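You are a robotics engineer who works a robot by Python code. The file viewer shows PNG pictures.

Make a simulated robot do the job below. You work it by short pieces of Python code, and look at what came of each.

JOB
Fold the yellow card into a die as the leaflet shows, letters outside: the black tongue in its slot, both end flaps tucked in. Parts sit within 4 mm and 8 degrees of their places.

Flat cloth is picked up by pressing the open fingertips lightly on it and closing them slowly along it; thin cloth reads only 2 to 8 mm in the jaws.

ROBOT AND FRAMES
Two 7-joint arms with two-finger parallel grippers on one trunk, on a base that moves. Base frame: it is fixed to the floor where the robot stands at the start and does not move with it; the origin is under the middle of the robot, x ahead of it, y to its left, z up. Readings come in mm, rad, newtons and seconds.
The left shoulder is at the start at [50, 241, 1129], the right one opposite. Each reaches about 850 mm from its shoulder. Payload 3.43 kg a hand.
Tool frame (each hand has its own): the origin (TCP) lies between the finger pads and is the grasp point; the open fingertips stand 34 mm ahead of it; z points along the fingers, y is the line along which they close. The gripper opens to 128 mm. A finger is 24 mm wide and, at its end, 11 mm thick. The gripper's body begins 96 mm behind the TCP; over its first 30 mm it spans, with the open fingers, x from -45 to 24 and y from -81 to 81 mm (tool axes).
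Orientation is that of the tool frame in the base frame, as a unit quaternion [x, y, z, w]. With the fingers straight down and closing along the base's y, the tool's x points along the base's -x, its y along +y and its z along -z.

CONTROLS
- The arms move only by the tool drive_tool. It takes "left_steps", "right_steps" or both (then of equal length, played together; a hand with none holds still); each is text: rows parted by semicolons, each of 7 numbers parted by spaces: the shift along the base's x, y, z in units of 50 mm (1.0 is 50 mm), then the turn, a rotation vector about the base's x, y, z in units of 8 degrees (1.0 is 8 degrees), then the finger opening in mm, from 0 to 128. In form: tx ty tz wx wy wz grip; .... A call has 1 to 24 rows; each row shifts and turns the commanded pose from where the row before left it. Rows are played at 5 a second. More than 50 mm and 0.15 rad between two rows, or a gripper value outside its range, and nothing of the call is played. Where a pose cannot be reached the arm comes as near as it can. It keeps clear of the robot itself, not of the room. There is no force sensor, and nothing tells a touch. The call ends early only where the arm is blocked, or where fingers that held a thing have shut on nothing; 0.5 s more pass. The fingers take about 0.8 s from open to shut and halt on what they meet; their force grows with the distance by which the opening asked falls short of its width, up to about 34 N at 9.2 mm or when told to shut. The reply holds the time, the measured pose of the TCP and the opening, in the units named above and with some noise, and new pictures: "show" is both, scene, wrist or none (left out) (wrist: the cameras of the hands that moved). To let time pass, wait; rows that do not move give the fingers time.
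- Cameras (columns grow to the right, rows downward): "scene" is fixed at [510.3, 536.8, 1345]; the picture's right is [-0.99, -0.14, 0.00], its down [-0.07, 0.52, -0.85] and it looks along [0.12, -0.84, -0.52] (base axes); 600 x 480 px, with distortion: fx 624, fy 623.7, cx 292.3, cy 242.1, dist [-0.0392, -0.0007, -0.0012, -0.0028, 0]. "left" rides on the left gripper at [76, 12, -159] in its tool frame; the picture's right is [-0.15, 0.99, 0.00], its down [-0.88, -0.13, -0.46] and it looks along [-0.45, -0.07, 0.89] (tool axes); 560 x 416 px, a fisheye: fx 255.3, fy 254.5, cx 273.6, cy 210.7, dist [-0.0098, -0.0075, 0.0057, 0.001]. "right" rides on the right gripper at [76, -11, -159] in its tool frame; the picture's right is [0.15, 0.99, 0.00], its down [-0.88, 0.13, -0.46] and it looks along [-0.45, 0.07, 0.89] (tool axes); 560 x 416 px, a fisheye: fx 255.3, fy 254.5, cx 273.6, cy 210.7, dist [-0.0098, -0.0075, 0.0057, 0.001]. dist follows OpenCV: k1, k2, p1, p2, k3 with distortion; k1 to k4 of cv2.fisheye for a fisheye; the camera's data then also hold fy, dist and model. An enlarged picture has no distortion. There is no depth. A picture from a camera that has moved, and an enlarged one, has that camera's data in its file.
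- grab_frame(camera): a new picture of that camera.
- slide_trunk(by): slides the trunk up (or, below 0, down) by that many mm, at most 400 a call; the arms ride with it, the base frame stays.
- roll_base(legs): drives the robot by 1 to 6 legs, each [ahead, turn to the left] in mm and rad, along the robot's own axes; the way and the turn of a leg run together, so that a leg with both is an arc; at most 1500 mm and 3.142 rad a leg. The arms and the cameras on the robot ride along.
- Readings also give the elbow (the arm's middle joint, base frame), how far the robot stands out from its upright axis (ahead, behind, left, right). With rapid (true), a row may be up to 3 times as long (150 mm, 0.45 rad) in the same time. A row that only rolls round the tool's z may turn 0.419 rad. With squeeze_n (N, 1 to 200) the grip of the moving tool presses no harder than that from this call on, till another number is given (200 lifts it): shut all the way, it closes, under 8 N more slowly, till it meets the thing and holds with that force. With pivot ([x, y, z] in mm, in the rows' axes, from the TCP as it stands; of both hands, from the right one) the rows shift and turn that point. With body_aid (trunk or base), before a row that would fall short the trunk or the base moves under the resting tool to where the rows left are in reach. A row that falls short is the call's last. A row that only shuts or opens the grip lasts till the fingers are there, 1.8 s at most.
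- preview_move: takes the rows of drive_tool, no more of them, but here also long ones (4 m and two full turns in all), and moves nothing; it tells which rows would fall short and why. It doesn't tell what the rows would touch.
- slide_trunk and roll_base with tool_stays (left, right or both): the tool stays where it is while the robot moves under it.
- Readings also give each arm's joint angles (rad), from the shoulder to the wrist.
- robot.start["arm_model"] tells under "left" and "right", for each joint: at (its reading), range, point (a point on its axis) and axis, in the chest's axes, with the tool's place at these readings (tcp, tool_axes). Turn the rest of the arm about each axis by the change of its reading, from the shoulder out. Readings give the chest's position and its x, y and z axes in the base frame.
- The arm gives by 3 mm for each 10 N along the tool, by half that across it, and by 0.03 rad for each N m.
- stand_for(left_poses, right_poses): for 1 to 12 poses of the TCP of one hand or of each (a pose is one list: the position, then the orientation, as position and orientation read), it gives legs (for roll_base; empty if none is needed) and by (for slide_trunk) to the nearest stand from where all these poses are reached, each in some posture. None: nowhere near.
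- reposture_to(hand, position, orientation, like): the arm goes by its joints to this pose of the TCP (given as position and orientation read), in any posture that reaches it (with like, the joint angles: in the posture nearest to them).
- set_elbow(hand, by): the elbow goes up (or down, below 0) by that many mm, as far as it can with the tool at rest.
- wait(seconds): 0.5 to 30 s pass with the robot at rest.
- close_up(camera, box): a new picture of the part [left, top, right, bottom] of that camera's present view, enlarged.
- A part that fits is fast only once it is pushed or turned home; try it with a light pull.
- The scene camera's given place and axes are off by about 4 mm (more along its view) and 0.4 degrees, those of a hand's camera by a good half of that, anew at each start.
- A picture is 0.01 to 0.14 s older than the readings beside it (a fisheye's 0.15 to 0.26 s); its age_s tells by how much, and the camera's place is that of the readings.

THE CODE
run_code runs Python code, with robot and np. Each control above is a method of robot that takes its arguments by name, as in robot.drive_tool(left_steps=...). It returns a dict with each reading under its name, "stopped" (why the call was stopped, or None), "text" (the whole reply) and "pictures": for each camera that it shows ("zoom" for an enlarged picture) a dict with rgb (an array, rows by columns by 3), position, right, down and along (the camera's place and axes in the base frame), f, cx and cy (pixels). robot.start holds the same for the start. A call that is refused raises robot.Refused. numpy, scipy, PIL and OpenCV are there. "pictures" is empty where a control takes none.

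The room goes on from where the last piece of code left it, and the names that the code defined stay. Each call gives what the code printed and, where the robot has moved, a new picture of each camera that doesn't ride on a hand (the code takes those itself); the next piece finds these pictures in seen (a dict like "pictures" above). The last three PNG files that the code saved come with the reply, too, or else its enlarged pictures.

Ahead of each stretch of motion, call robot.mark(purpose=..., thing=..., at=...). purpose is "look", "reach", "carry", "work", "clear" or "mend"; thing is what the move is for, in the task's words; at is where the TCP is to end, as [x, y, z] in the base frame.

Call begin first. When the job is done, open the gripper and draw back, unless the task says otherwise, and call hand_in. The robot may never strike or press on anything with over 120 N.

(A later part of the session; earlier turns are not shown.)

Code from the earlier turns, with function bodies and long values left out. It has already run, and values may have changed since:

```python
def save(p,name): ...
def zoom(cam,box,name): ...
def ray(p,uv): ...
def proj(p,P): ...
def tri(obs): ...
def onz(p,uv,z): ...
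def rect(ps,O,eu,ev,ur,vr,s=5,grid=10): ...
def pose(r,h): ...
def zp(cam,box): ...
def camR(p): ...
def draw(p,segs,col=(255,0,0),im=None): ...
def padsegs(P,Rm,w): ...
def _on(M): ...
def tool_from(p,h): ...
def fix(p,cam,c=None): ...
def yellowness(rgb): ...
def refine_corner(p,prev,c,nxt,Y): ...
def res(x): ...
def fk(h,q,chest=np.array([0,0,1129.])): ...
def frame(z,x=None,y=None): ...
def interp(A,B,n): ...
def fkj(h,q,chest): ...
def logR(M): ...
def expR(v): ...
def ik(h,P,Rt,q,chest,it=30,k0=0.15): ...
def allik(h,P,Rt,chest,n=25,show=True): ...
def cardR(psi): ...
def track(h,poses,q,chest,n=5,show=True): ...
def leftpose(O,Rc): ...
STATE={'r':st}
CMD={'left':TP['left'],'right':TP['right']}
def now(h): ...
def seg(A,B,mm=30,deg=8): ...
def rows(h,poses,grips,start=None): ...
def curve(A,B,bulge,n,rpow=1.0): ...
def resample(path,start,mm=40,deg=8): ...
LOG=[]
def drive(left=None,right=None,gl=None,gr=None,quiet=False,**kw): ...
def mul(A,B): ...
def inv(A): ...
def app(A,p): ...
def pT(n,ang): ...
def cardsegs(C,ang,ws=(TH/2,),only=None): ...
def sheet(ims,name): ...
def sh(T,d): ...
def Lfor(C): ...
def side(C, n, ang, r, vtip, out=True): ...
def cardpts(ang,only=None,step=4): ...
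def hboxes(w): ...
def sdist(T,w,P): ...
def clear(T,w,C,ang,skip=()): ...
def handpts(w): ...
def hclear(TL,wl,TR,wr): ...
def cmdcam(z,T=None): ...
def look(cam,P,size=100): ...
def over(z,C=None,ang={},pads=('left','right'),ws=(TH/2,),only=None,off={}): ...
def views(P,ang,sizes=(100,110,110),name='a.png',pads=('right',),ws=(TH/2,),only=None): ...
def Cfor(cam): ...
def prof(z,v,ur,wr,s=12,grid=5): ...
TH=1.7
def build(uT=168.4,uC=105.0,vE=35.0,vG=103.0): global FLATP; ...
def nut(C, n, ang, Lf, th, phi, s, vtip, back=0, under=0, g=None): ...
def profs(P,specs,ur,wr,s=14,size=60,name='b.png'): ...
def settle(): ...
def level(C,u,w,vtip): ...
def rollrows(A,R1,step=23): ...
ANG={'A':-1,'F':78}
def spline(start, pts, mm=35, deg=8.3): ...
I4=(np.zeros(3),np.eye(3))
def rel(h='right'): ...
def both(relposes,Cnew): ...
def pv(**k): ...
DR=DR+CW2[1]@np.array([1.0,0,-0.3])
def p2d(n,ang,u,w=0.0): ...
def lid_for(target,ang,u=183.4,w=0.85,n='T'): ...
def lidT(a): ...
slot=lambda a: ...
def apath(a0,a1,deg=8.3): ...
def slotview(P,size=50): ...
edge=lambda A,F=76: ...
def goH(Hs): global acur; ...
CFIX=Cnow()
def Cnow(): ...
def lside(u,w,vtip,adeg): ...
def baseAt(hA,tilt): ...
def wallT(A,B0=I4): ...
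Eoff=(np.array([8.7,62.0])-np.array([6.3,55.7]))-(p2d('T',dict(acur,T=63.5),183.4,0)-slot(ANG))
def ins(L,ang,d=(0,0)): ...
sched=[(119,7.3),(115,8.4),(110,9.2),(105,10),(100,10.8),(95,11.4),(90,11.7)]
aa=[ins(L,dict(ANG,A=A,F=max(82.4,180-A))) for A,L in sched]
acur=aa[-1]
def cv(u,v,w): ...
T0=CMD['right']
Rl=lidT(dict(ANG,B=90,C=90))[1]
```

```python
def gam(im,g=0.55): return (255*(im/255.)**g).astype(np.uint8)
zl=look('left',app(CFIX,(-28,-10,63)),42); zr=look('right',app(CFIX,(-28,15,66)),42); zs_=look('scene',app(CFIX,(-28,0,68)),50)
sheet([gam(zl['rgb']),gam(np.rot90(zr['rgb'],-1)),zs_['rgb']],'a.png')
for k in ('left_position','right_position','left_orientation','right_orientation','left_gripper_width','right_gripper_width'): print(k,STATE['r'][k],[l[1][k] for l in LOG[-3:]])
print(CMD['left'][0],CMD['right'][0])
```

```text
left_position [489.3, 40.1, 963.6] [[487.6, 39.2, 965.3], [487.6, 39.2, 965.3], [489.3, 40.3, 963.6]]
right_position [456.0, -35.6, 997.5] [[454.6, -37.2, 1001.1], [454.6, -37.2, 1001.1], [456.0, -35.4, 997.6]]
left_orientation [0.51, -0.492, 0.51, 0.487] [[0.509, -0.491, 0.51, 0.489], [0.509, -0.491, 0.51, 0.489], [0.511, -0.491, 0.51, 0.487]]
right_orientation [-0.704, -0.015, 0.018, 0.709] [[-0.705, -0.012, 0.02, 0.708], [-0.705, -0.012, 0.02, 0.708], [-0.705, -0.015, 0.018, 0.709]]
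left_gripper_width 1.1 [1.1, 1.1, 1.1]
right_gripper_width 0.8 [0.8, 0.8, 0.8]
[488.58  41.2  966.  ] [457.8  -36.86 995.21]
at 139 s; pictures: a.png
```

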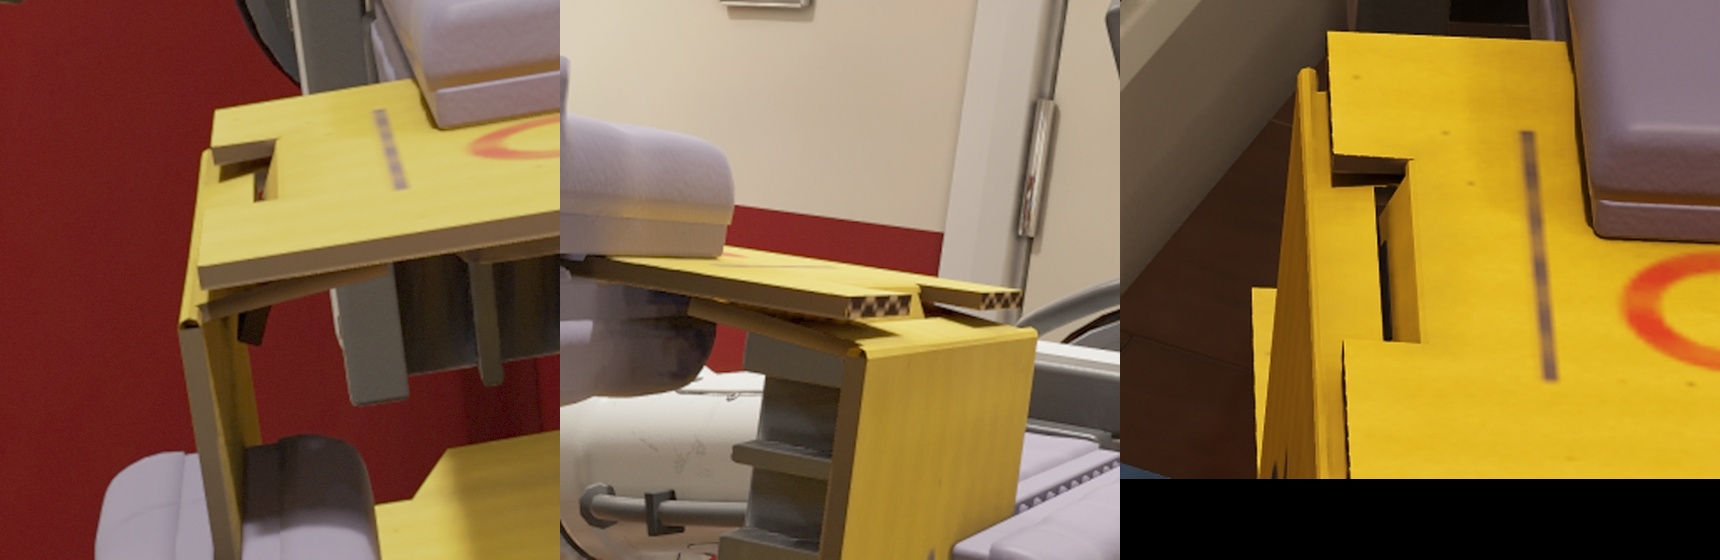

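```python
r=drive(right=[(T0[0]+cv(-2.0,0,-4.8),Rl),(T0[0]+cv(-1.6,0,-6.1),Rl)],gr=0,squeeze_n=30); r=settle()
print(r['left_position'],r['right_position'])
slotview((-27,65))
zl=look('left',app(CFIX,(-28,-10,63)),42); zr=look('right',app(CFIX,(-28,15,64)),42); zs_=look('scene',app(CFIX,(-28,0,68)),50)
sheet([gam(zl['rgb']),gam(np.rot90(zr['rgb'],-1)),zs_['rgb']],'b.png')
```

```text
right at [457.45 -36.25 996.6 ] err [0.65 0.65 3.89] rot [0.39 0.25 0.55] w 0.8 q [1.061, 0.871, -1.3, 1.669, -0.239, 0.852, -0.133] chest 1128.8
[488.8, 40.8, 964.2] [455.8, -36.7, 995.7]
right cam in card frame [-80.81 202.28  72.42]
at 140 s; pictures: scene, a.png, b.png
```

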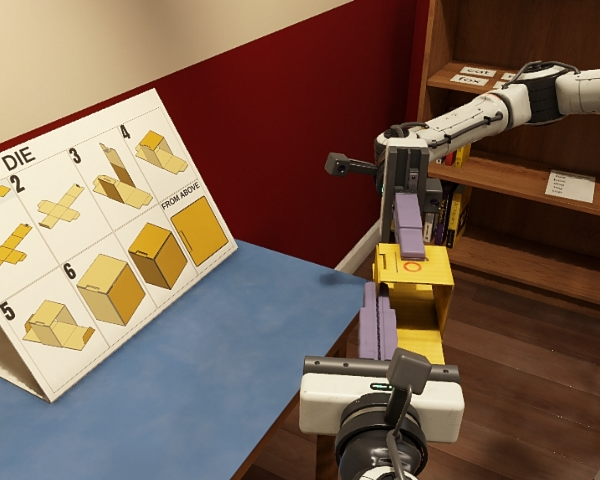

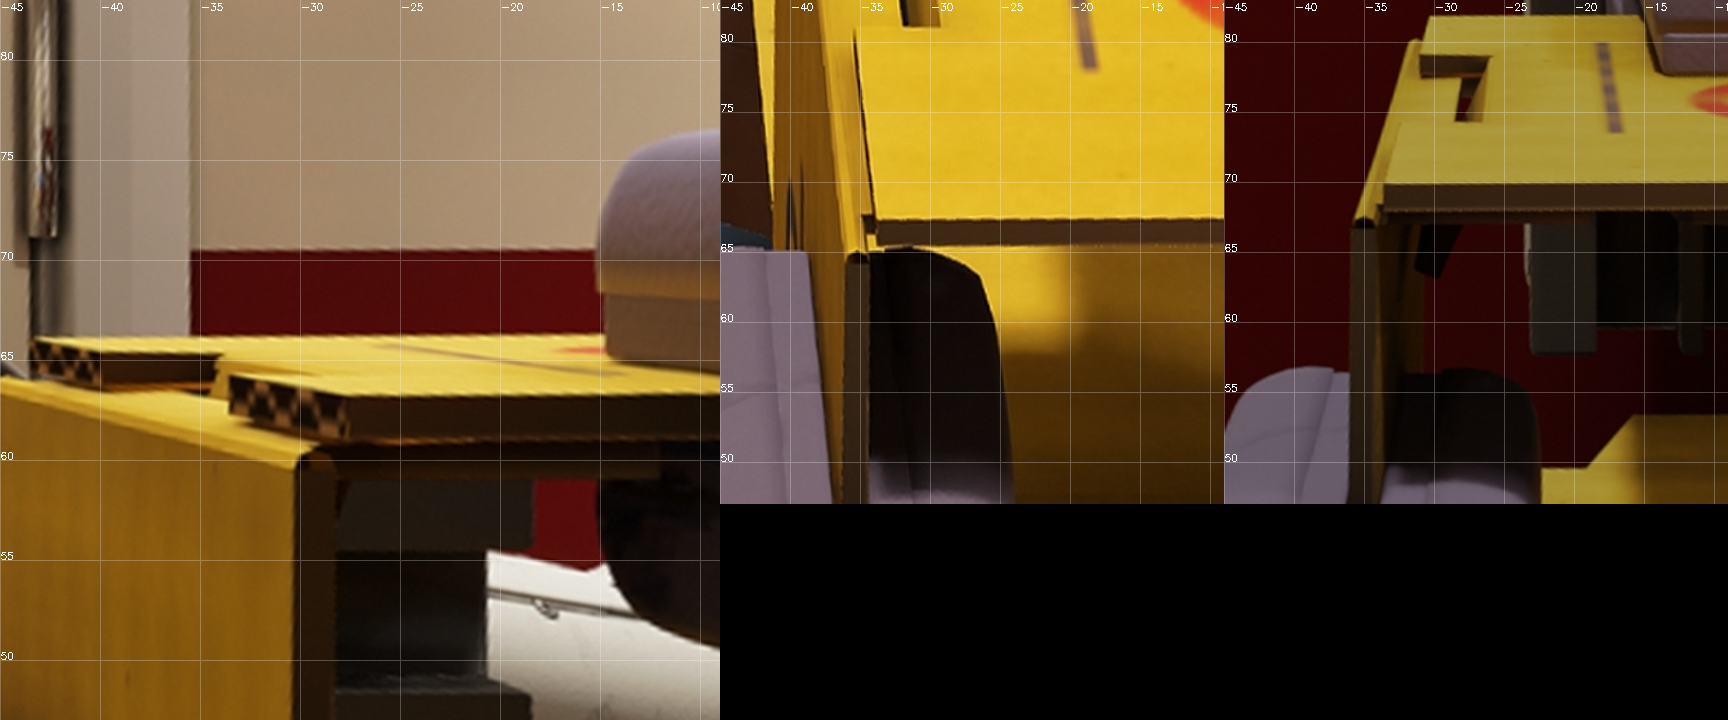

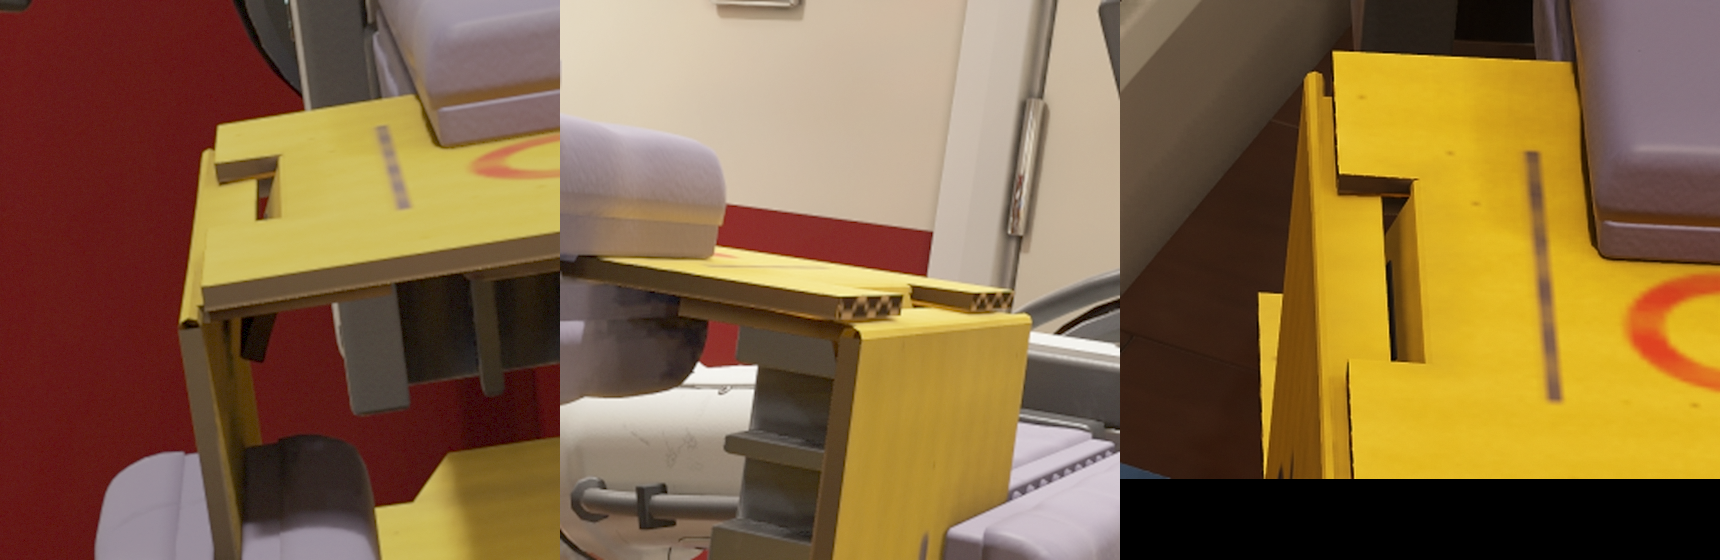

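```python
r=drive(right=[(T0[0]+cv(-1.2,0,-3.5),Rl),(T0[0]+cv(-0.8,0,-1.0),Rl)],gr=0); r=settle()
print(r['left_position'],r['right_position'])
slotview((-27,65))
zl=look('left',app(CFIX,(-28,-10,63)),42); zr=look('right',app(CFIX,(-28,15,66)),42); zs_=look('scene',app(CFIX,(-28,0,68)),50)
sheet([gam(zl['rgb']),gam(np.rot90(zr['rgb'],-1)),zs_['rgb']],'b.png')
```

```text
right at [456.43 -35.86 998.97] err [0.43 1.07 1.16] rot [0.08 0.18 0.37] w 0.8 q [1.07, 0.878, -1.302, 1.681, -0.244, 0.843, -0.117] chest 1128.8
[486.8, 39.8, 965.4] [455.9, -36.3, 999.4]
right cam in card frame [-80.01 202.28  77.52]
at 142 s; pictures: scene, a.png, b.png
```

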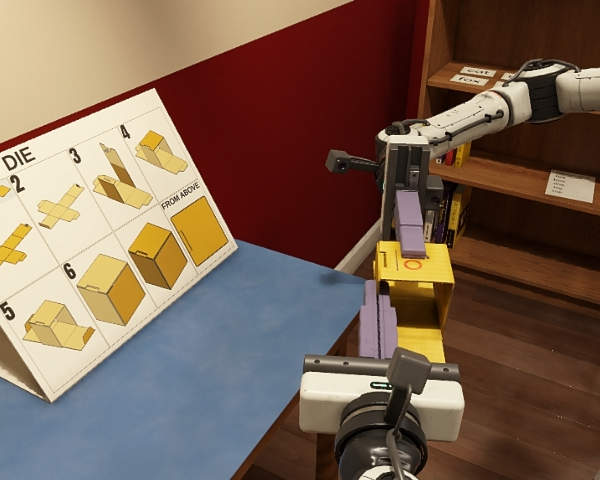

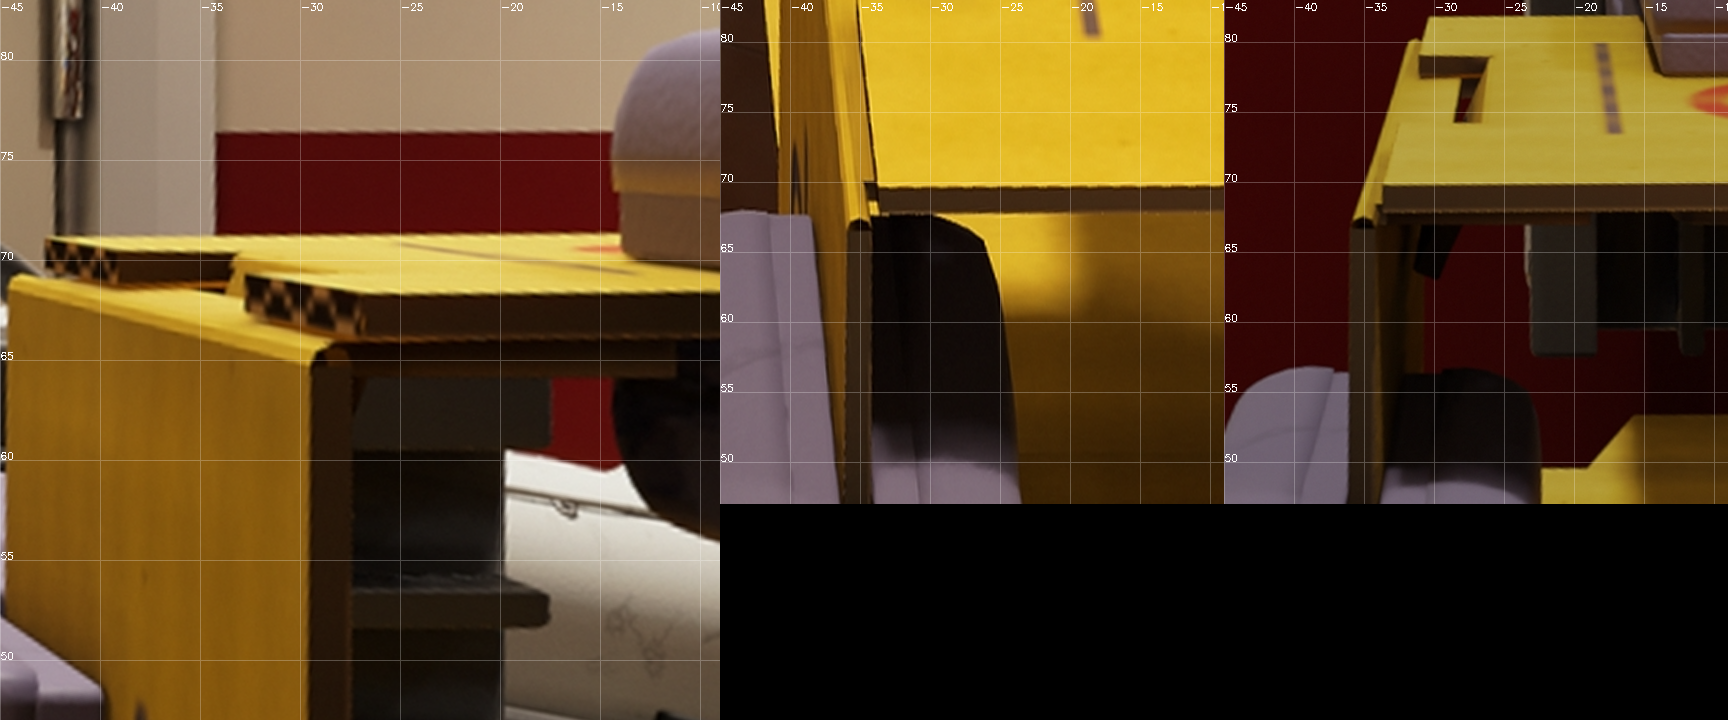

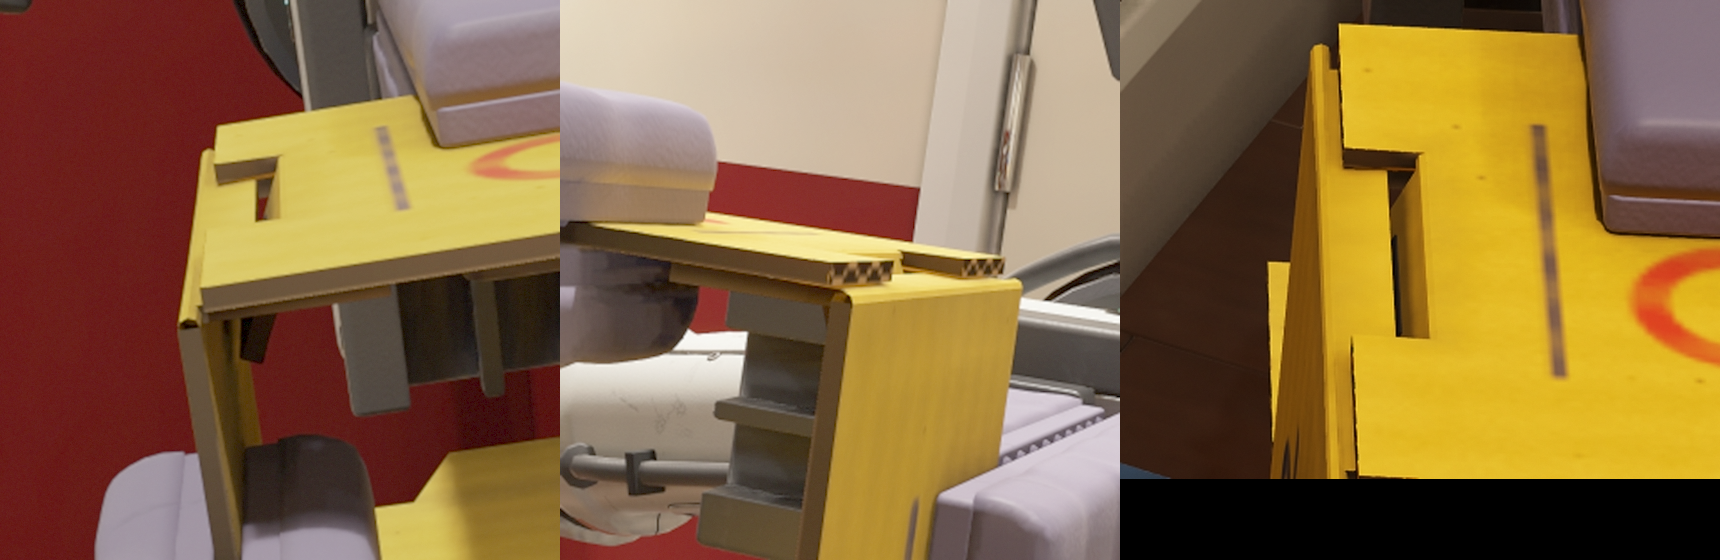

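```python
Tn=(T0[0]+cv(-0.6,0,-2.7),Rl); Tw=sh(Tn,cv(0,42,0))
robot.mark(purpose='clear',thing='lid of the card',at=list(map(float,Tw[0])))
r=drive(right=[Tn,Tn]+seg(Tn,Tw,21),gr=[0,16,16,16]); r=settle()
ANG.update(A=90,B=90,C=90,F=90,T=70); build(uT=169.0,uC=105.5)
V=views((0,0,40),ANG,sizes=(160,160,160),pads=(),name='b.png')
profs((0,35),[('scene',-35.4),('left',-35.4),('right',35.4)],(-48,48),(-10,86),s=6,size=150,name='a.png')
```

```text
right at [458.33 -78.5  998.09] err [1.06 0.41 1.98] rot [ 0.02  0.16 -0.03] w 15.8 q [1.047, 0.962, -1.272, 1.658, -0.222, 0.939, -0.134] chest 1128.8
at 144 s; pictures: scene, b.png, a.png
```

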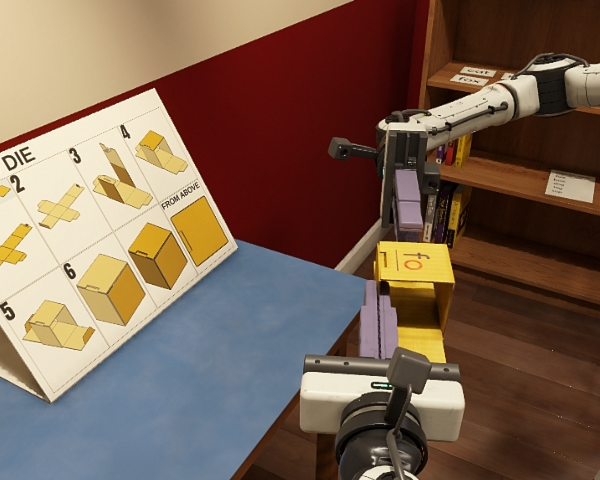

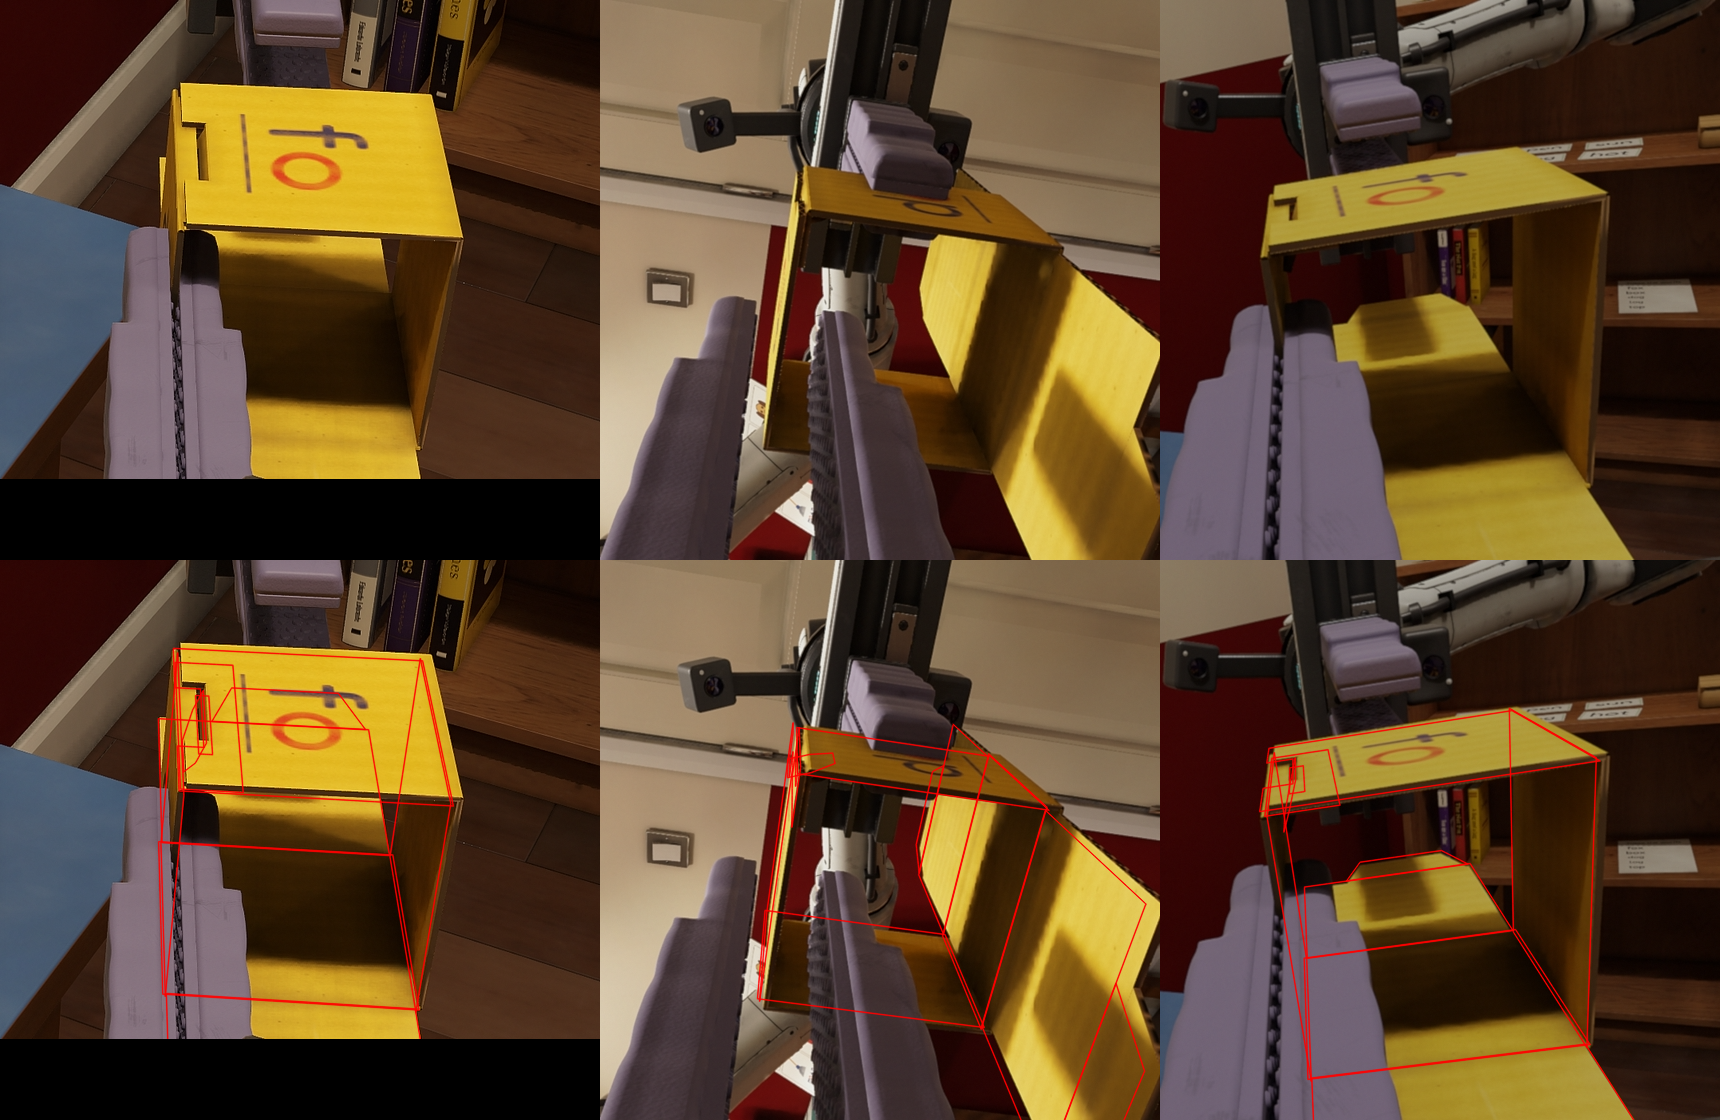

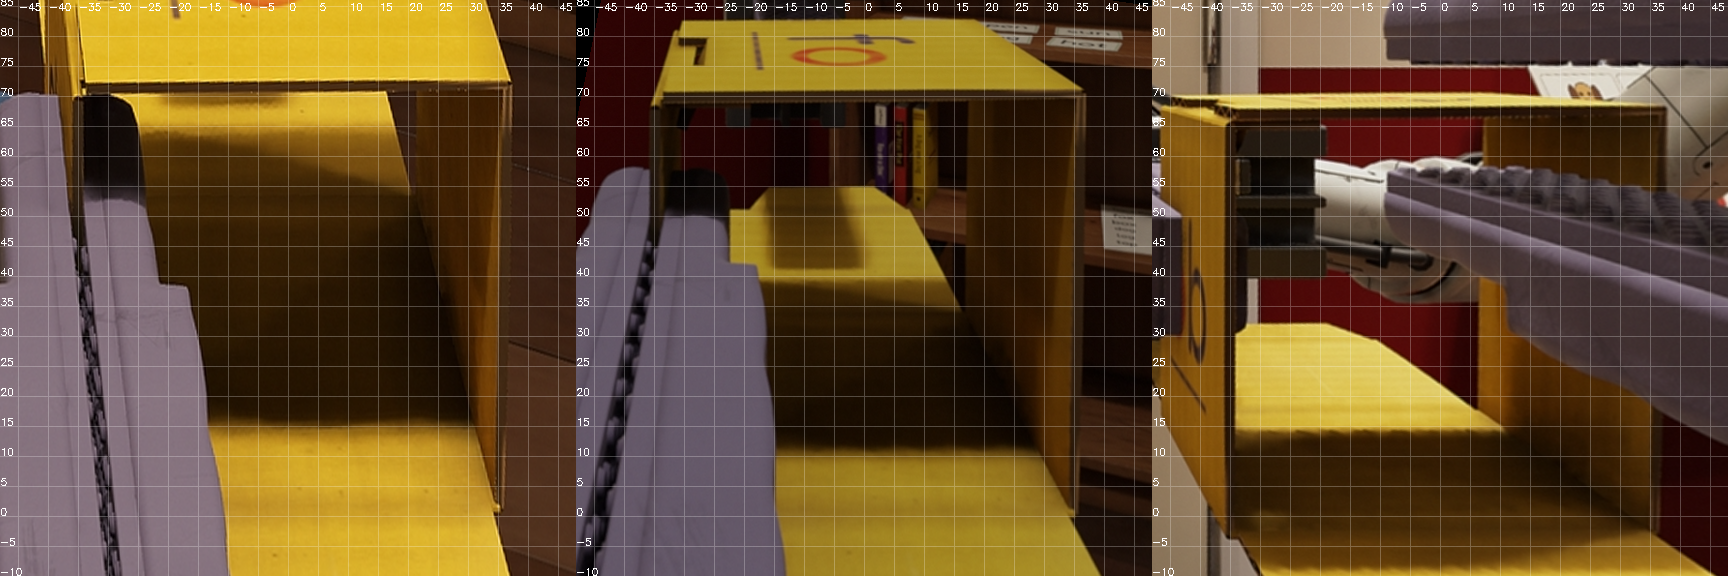

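```python
CL=mul(inv(CMD['left']),sh(CFIX,cv(0,0,-0.4)))
def Cnow(): return mul(CMD['left'],CL)
DR=DR+cv(0,1,-1.2)
CW4=(np.array([560.,0,930]),cardR(-48))
def holdR(utip): return (np.array([utip+34,0,35.1]),frame([-1,0,0],x=[0,1,0]))
r0=rel(); w3=holdR(55); Rm=interp(r0,w3,2)[0][1]
rp=spline(r0,[(np.array([78,78,52.]),Rm),w3],mm=25,deg=7.5); gs=list(np.clip(np.linspace(0,130,len(rp)),16,98))
cl=[clear(T,g,I4,ANG) for T,g in zip(rp,gs)]; print(cl, [clear(T,98,I4,ANG)[1] for T in rp[3:]])
lp,rp2=both(rp,CW4)
print(hclear(lp[-1],1,mul(sh(CW4,DR),holdR(-36)),98))
if pv(left=lp,right=rp2) and min(c[1] for c in cl)>6:
    robot.mark(purpose='reach',thing='folded tube of the card',at=list(map(float,mul(CW4,holdR(-36))[0])))
    r=drive(left=lp,right=rp2,gr=gs); settle()
    V=views((15,0,35),ANG,sizes=(200,200,200),pads=('right',),ws=(-TH/2,))
```

```text
[('C', 10.1), ('B', 8.6), ('B', 11.3), ('B', 15.8), ('B', 20.7), ('E2', 17.6), ('E2', 13.2), ('E2', 12.5), ('E2', 13.9), ('E2', 16.5), ('base', 18.3), ('base', 20.8), ('B', 23.3)] [-1.5, 5.3, 9.6, 11.2, 12.5, 14.3, 16.6, 18.3, 20.8, 23.3]
33.5
every row is in reach
left at [557.21  51.04 965.97] err [-2.04 -2.11 -0.43] rot [-0.04  0.25  0.35] w 1.1 q [0.492, 0.682, -0.731, 1.904, -2.101, 0.215, -0.192] chest 1129.1
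right at [493.9  -57.59 963.68] err [ 1.8  -0.03  0.78] rot [0.16 0.14 0.26] w 97.8 q [0.337, 0.796, -0.771, 2.187, -0.082, -0.304, -0.695] chest 1129.1
at 147 s; pictures: scene, a.png
```

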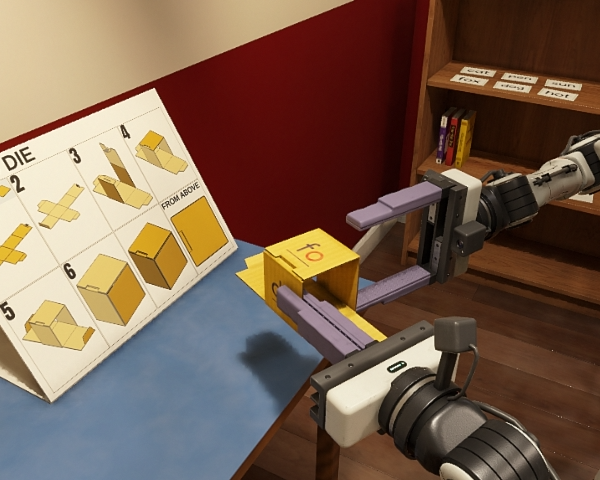

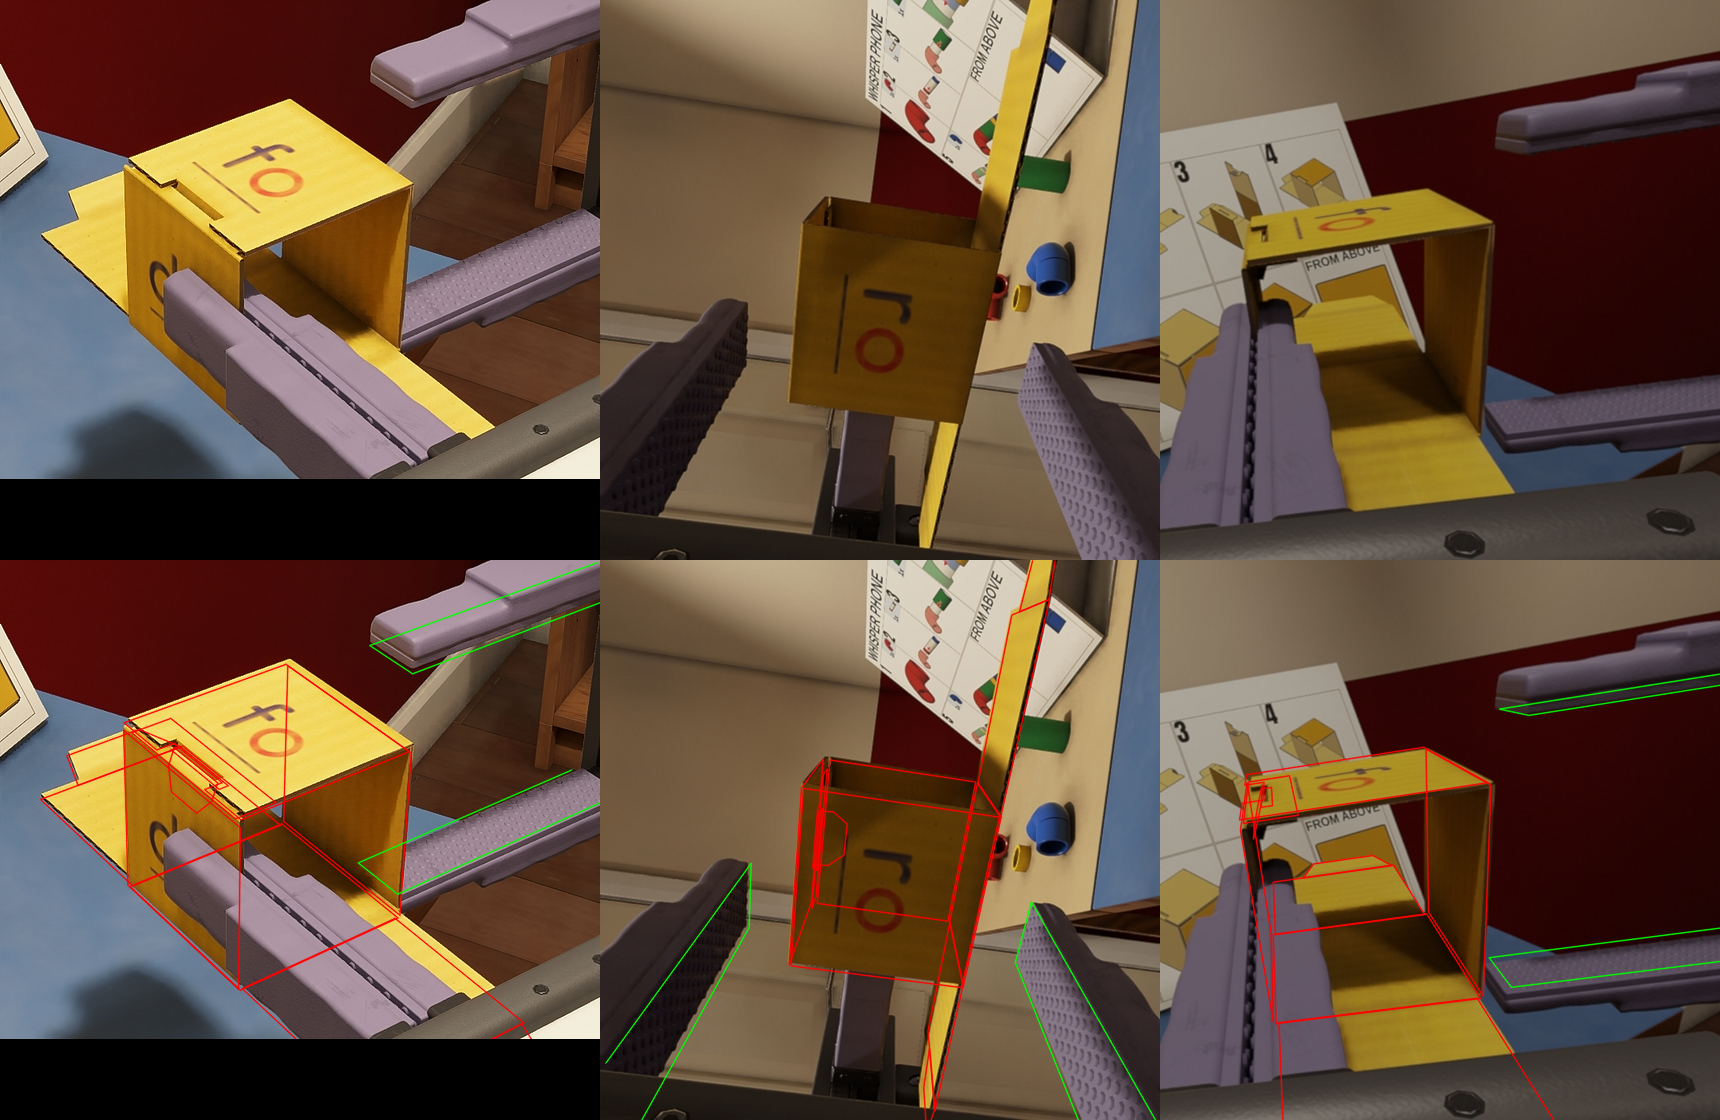

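```python
C4R=Cfor('right'); Th=mul(C4R,holdR(-37))
ps=seg(CMD['right'],Th,24)
r=drive(right=ps+[Th],gr=[96,92,88,86,0][:len(ps)+1],squeeze_n=14); settle()
V=views((0,0,35),ANG,sizes=(160,220,200),pads=('right',),ws=(-TH/2,))
print(STATE['r']['right_gripper_width'],len(ps))
```

```text
right at [560.75   4.46 964.99] err [0.28 0.45 2.09] rot [-0.29 -0.02  0.29] w 71.7 q [0.597, 0.562, -0.927, 1.911, -0.038, -0.337, -0.744] chest 1129.1
71.7 4
at 150 s; pictures: scene, a.png
```

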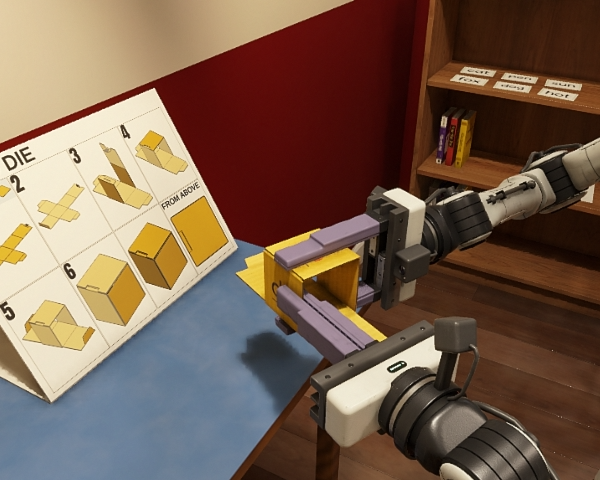

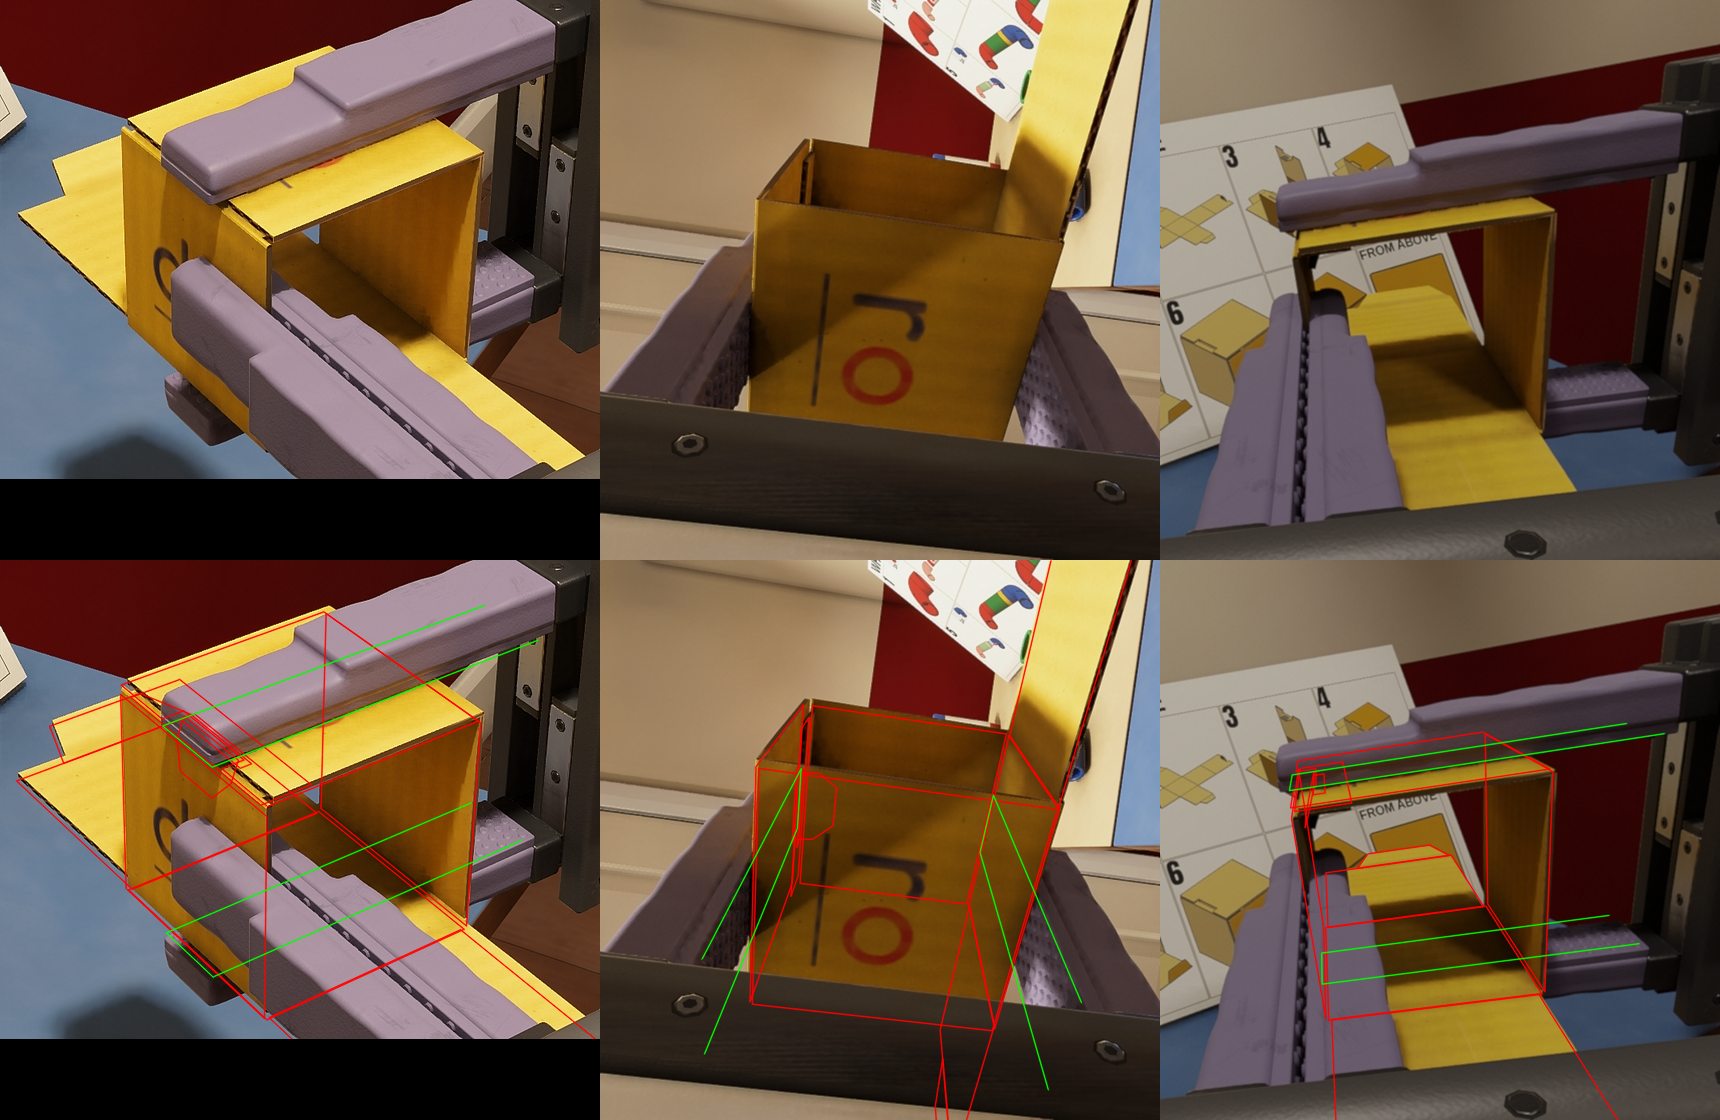

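```python
CRt=mul(inv(CMD['right']),sh(C4R,1.1*C4R[1][:,1]))
DR=np.array([-1.0,3.5,-1.8])
def Cnow(): return sh(mul(CMD['right'],CRt),-DR)
def Rfor(C): return mul(sh(C,DR),inv(CRt))
def work(v,w,beta,utip):
    b=np.radians(beta); return (np.array([utip-34,v,w],float),frame([1,0,0],x=[0,np.cos(b),np.sin(b)]))
def gp(s,E,G,utip=8,r=21):
    e,g=np.radians([E,E+G]); return work(s*(35+68*np.cos(e)+r*np.cos(g)),68*np.sin(e)+r*np.sin(g),s*(E+G),utip)
CW5=(np.array([435.,0,930]),cardR(2))
l0=rel('left'); l1=sh(l0,[0,-43,0]); l3=gp(-1,0,0,-30)
lp=spline(l1,[(np.array([-72,-102,24.]),interp(l1,l3,5)[1][1]),l3],mm=25,deg=6.5)
print([clear(T,18,I4,ANG) for T in [l0,l1]+lp])
Cs=interp(Cnow(),CW5,len(lp)); C_=Cnow()
LP=[CMD['left']]+[mul(C_,T) for T in seg(l0,l1,22)]+[mul(C,T) for C,T in zip(Cs,lp)]; RP=[CMD['right']]*3+[Rfor(C) for C in Cs]
print(max(np.degrees(np.linalg.norm(logR(b[1]@a[1].T))) for a,b in zip(LP[:-1],LP[1:])), min(hclear(a,18,b,72) for a,b in zip(LP[::3],RP[::3])))
if pv(left=LP,right=RP):
    robot.mark(purpose='reach',thing='near end flap',at=list(map(float,LP[-1][0])))
    r=drive(left=LP[:1],gl=18)
    r=drive(left=LP[1:],right=RP[1:],gl=18,gr=0); settle()
    V=views((0,-95,10),ANG,sizes=(160,200,160),pads=('left',))
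```

```text
[('A', 6.6), ('A', 16.2), ('A', 16.9), ('E1', 18.3), ('E1', 16.3), ('E1', 15.0), ('E1', 14.1), ('E1', 13.3), ('E1', 12.2), ('E1', 10.6), ('E1', 8.8), ('E1', 7.3), ('E1', 6.3), ('E1', 6.6), ('E1', 8.7), ('E1', 9.7), ('E1', 8.3), ('E1', 7.0), ('E1', 6.3), ('E1', 8.3), ('E1', 11.9)]
5.255285972694139 20.5
every row is in reach
left at [557.32  51.21 965.72] err [-1.93 -1.94 -0.68] rot [-0.09  0.27  0.37] w 18.1 q [0.49, 0.682, -0.73, 1.904, -2.1, 0.213, -0.195] chest 1129.1
left at [308.96  59.81 929.01] err [ 0.12  0.18 -0.99] rot [-0.18 -0.01 -0.16] w 18.1 q [0.058, 0.99, -0.565, 2.15, -0.703, 0.757, -0.051] chest 1128.6
right at [433.06   6.9  963.98] err [0.27 0.44 0.68] rot [0.   0.05 0.04] w 71.6 q [1.229, 0.819, -1.646, 1.733, 0.059, 0.691, -0.443] chest 1128.6
at 156 s; pictures: scene, a.png
```

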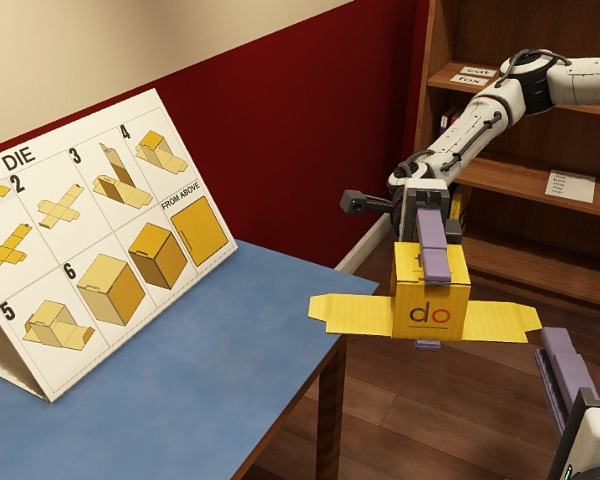

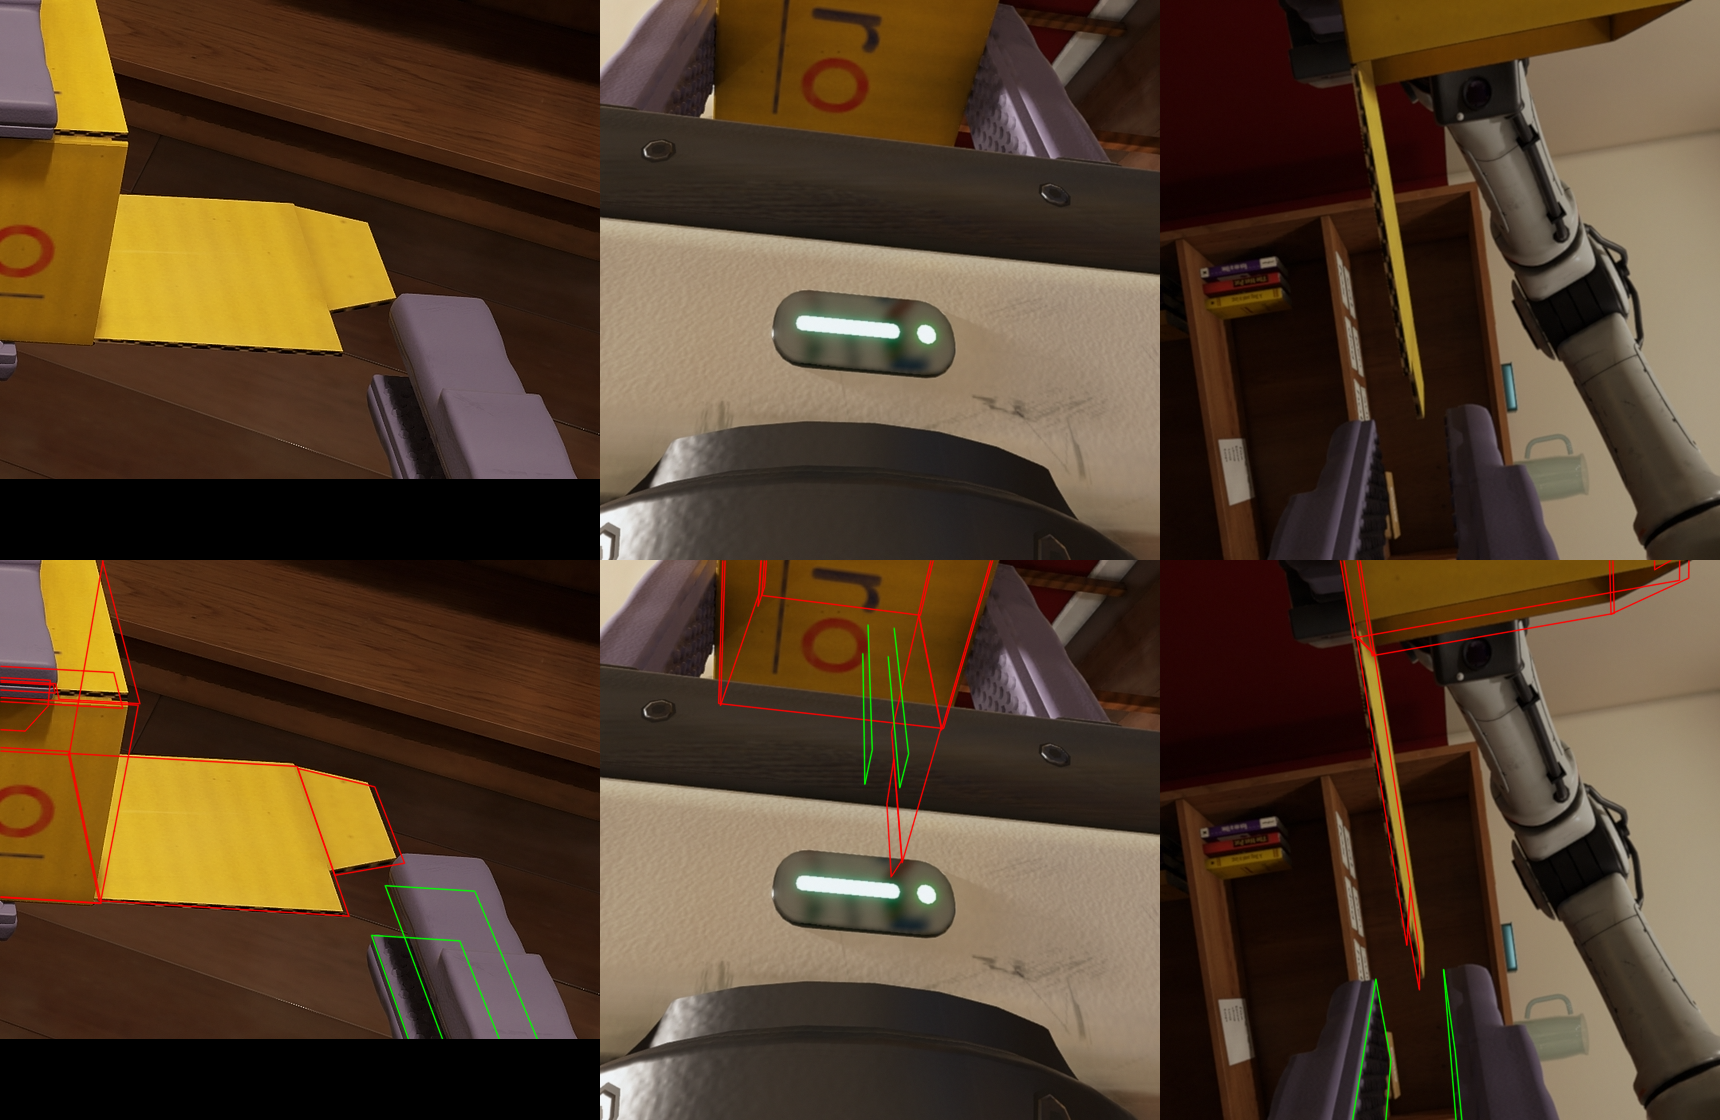

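```python
def profu(P,specs,vr,wr,s=8,size=100,name='b.png',g=1.0,grid=5):
    ims=[]
    for c,u in specs:
        C=Cfor(c); z=look(c,app(C,(u,P[0],P[1])),size*(0.75 if c=='scene' else 1)); z['rgb']=gam(z['rgb'],g if c!='scene' else 1)
        ims.append(rect([cmdcam(z)],app(C,(u,0,0)),C[1][:,1],C[1][:,2],vr,wr,s=s,grid=grid))
    sheet(ims,name)
profu((-60,35),[('scene',-35.5),('left',-35.5)],(-130,-15),(-15,85),s=7,size=190,g=0.7)
```

```text
at 156 s; pictures: b.png
```

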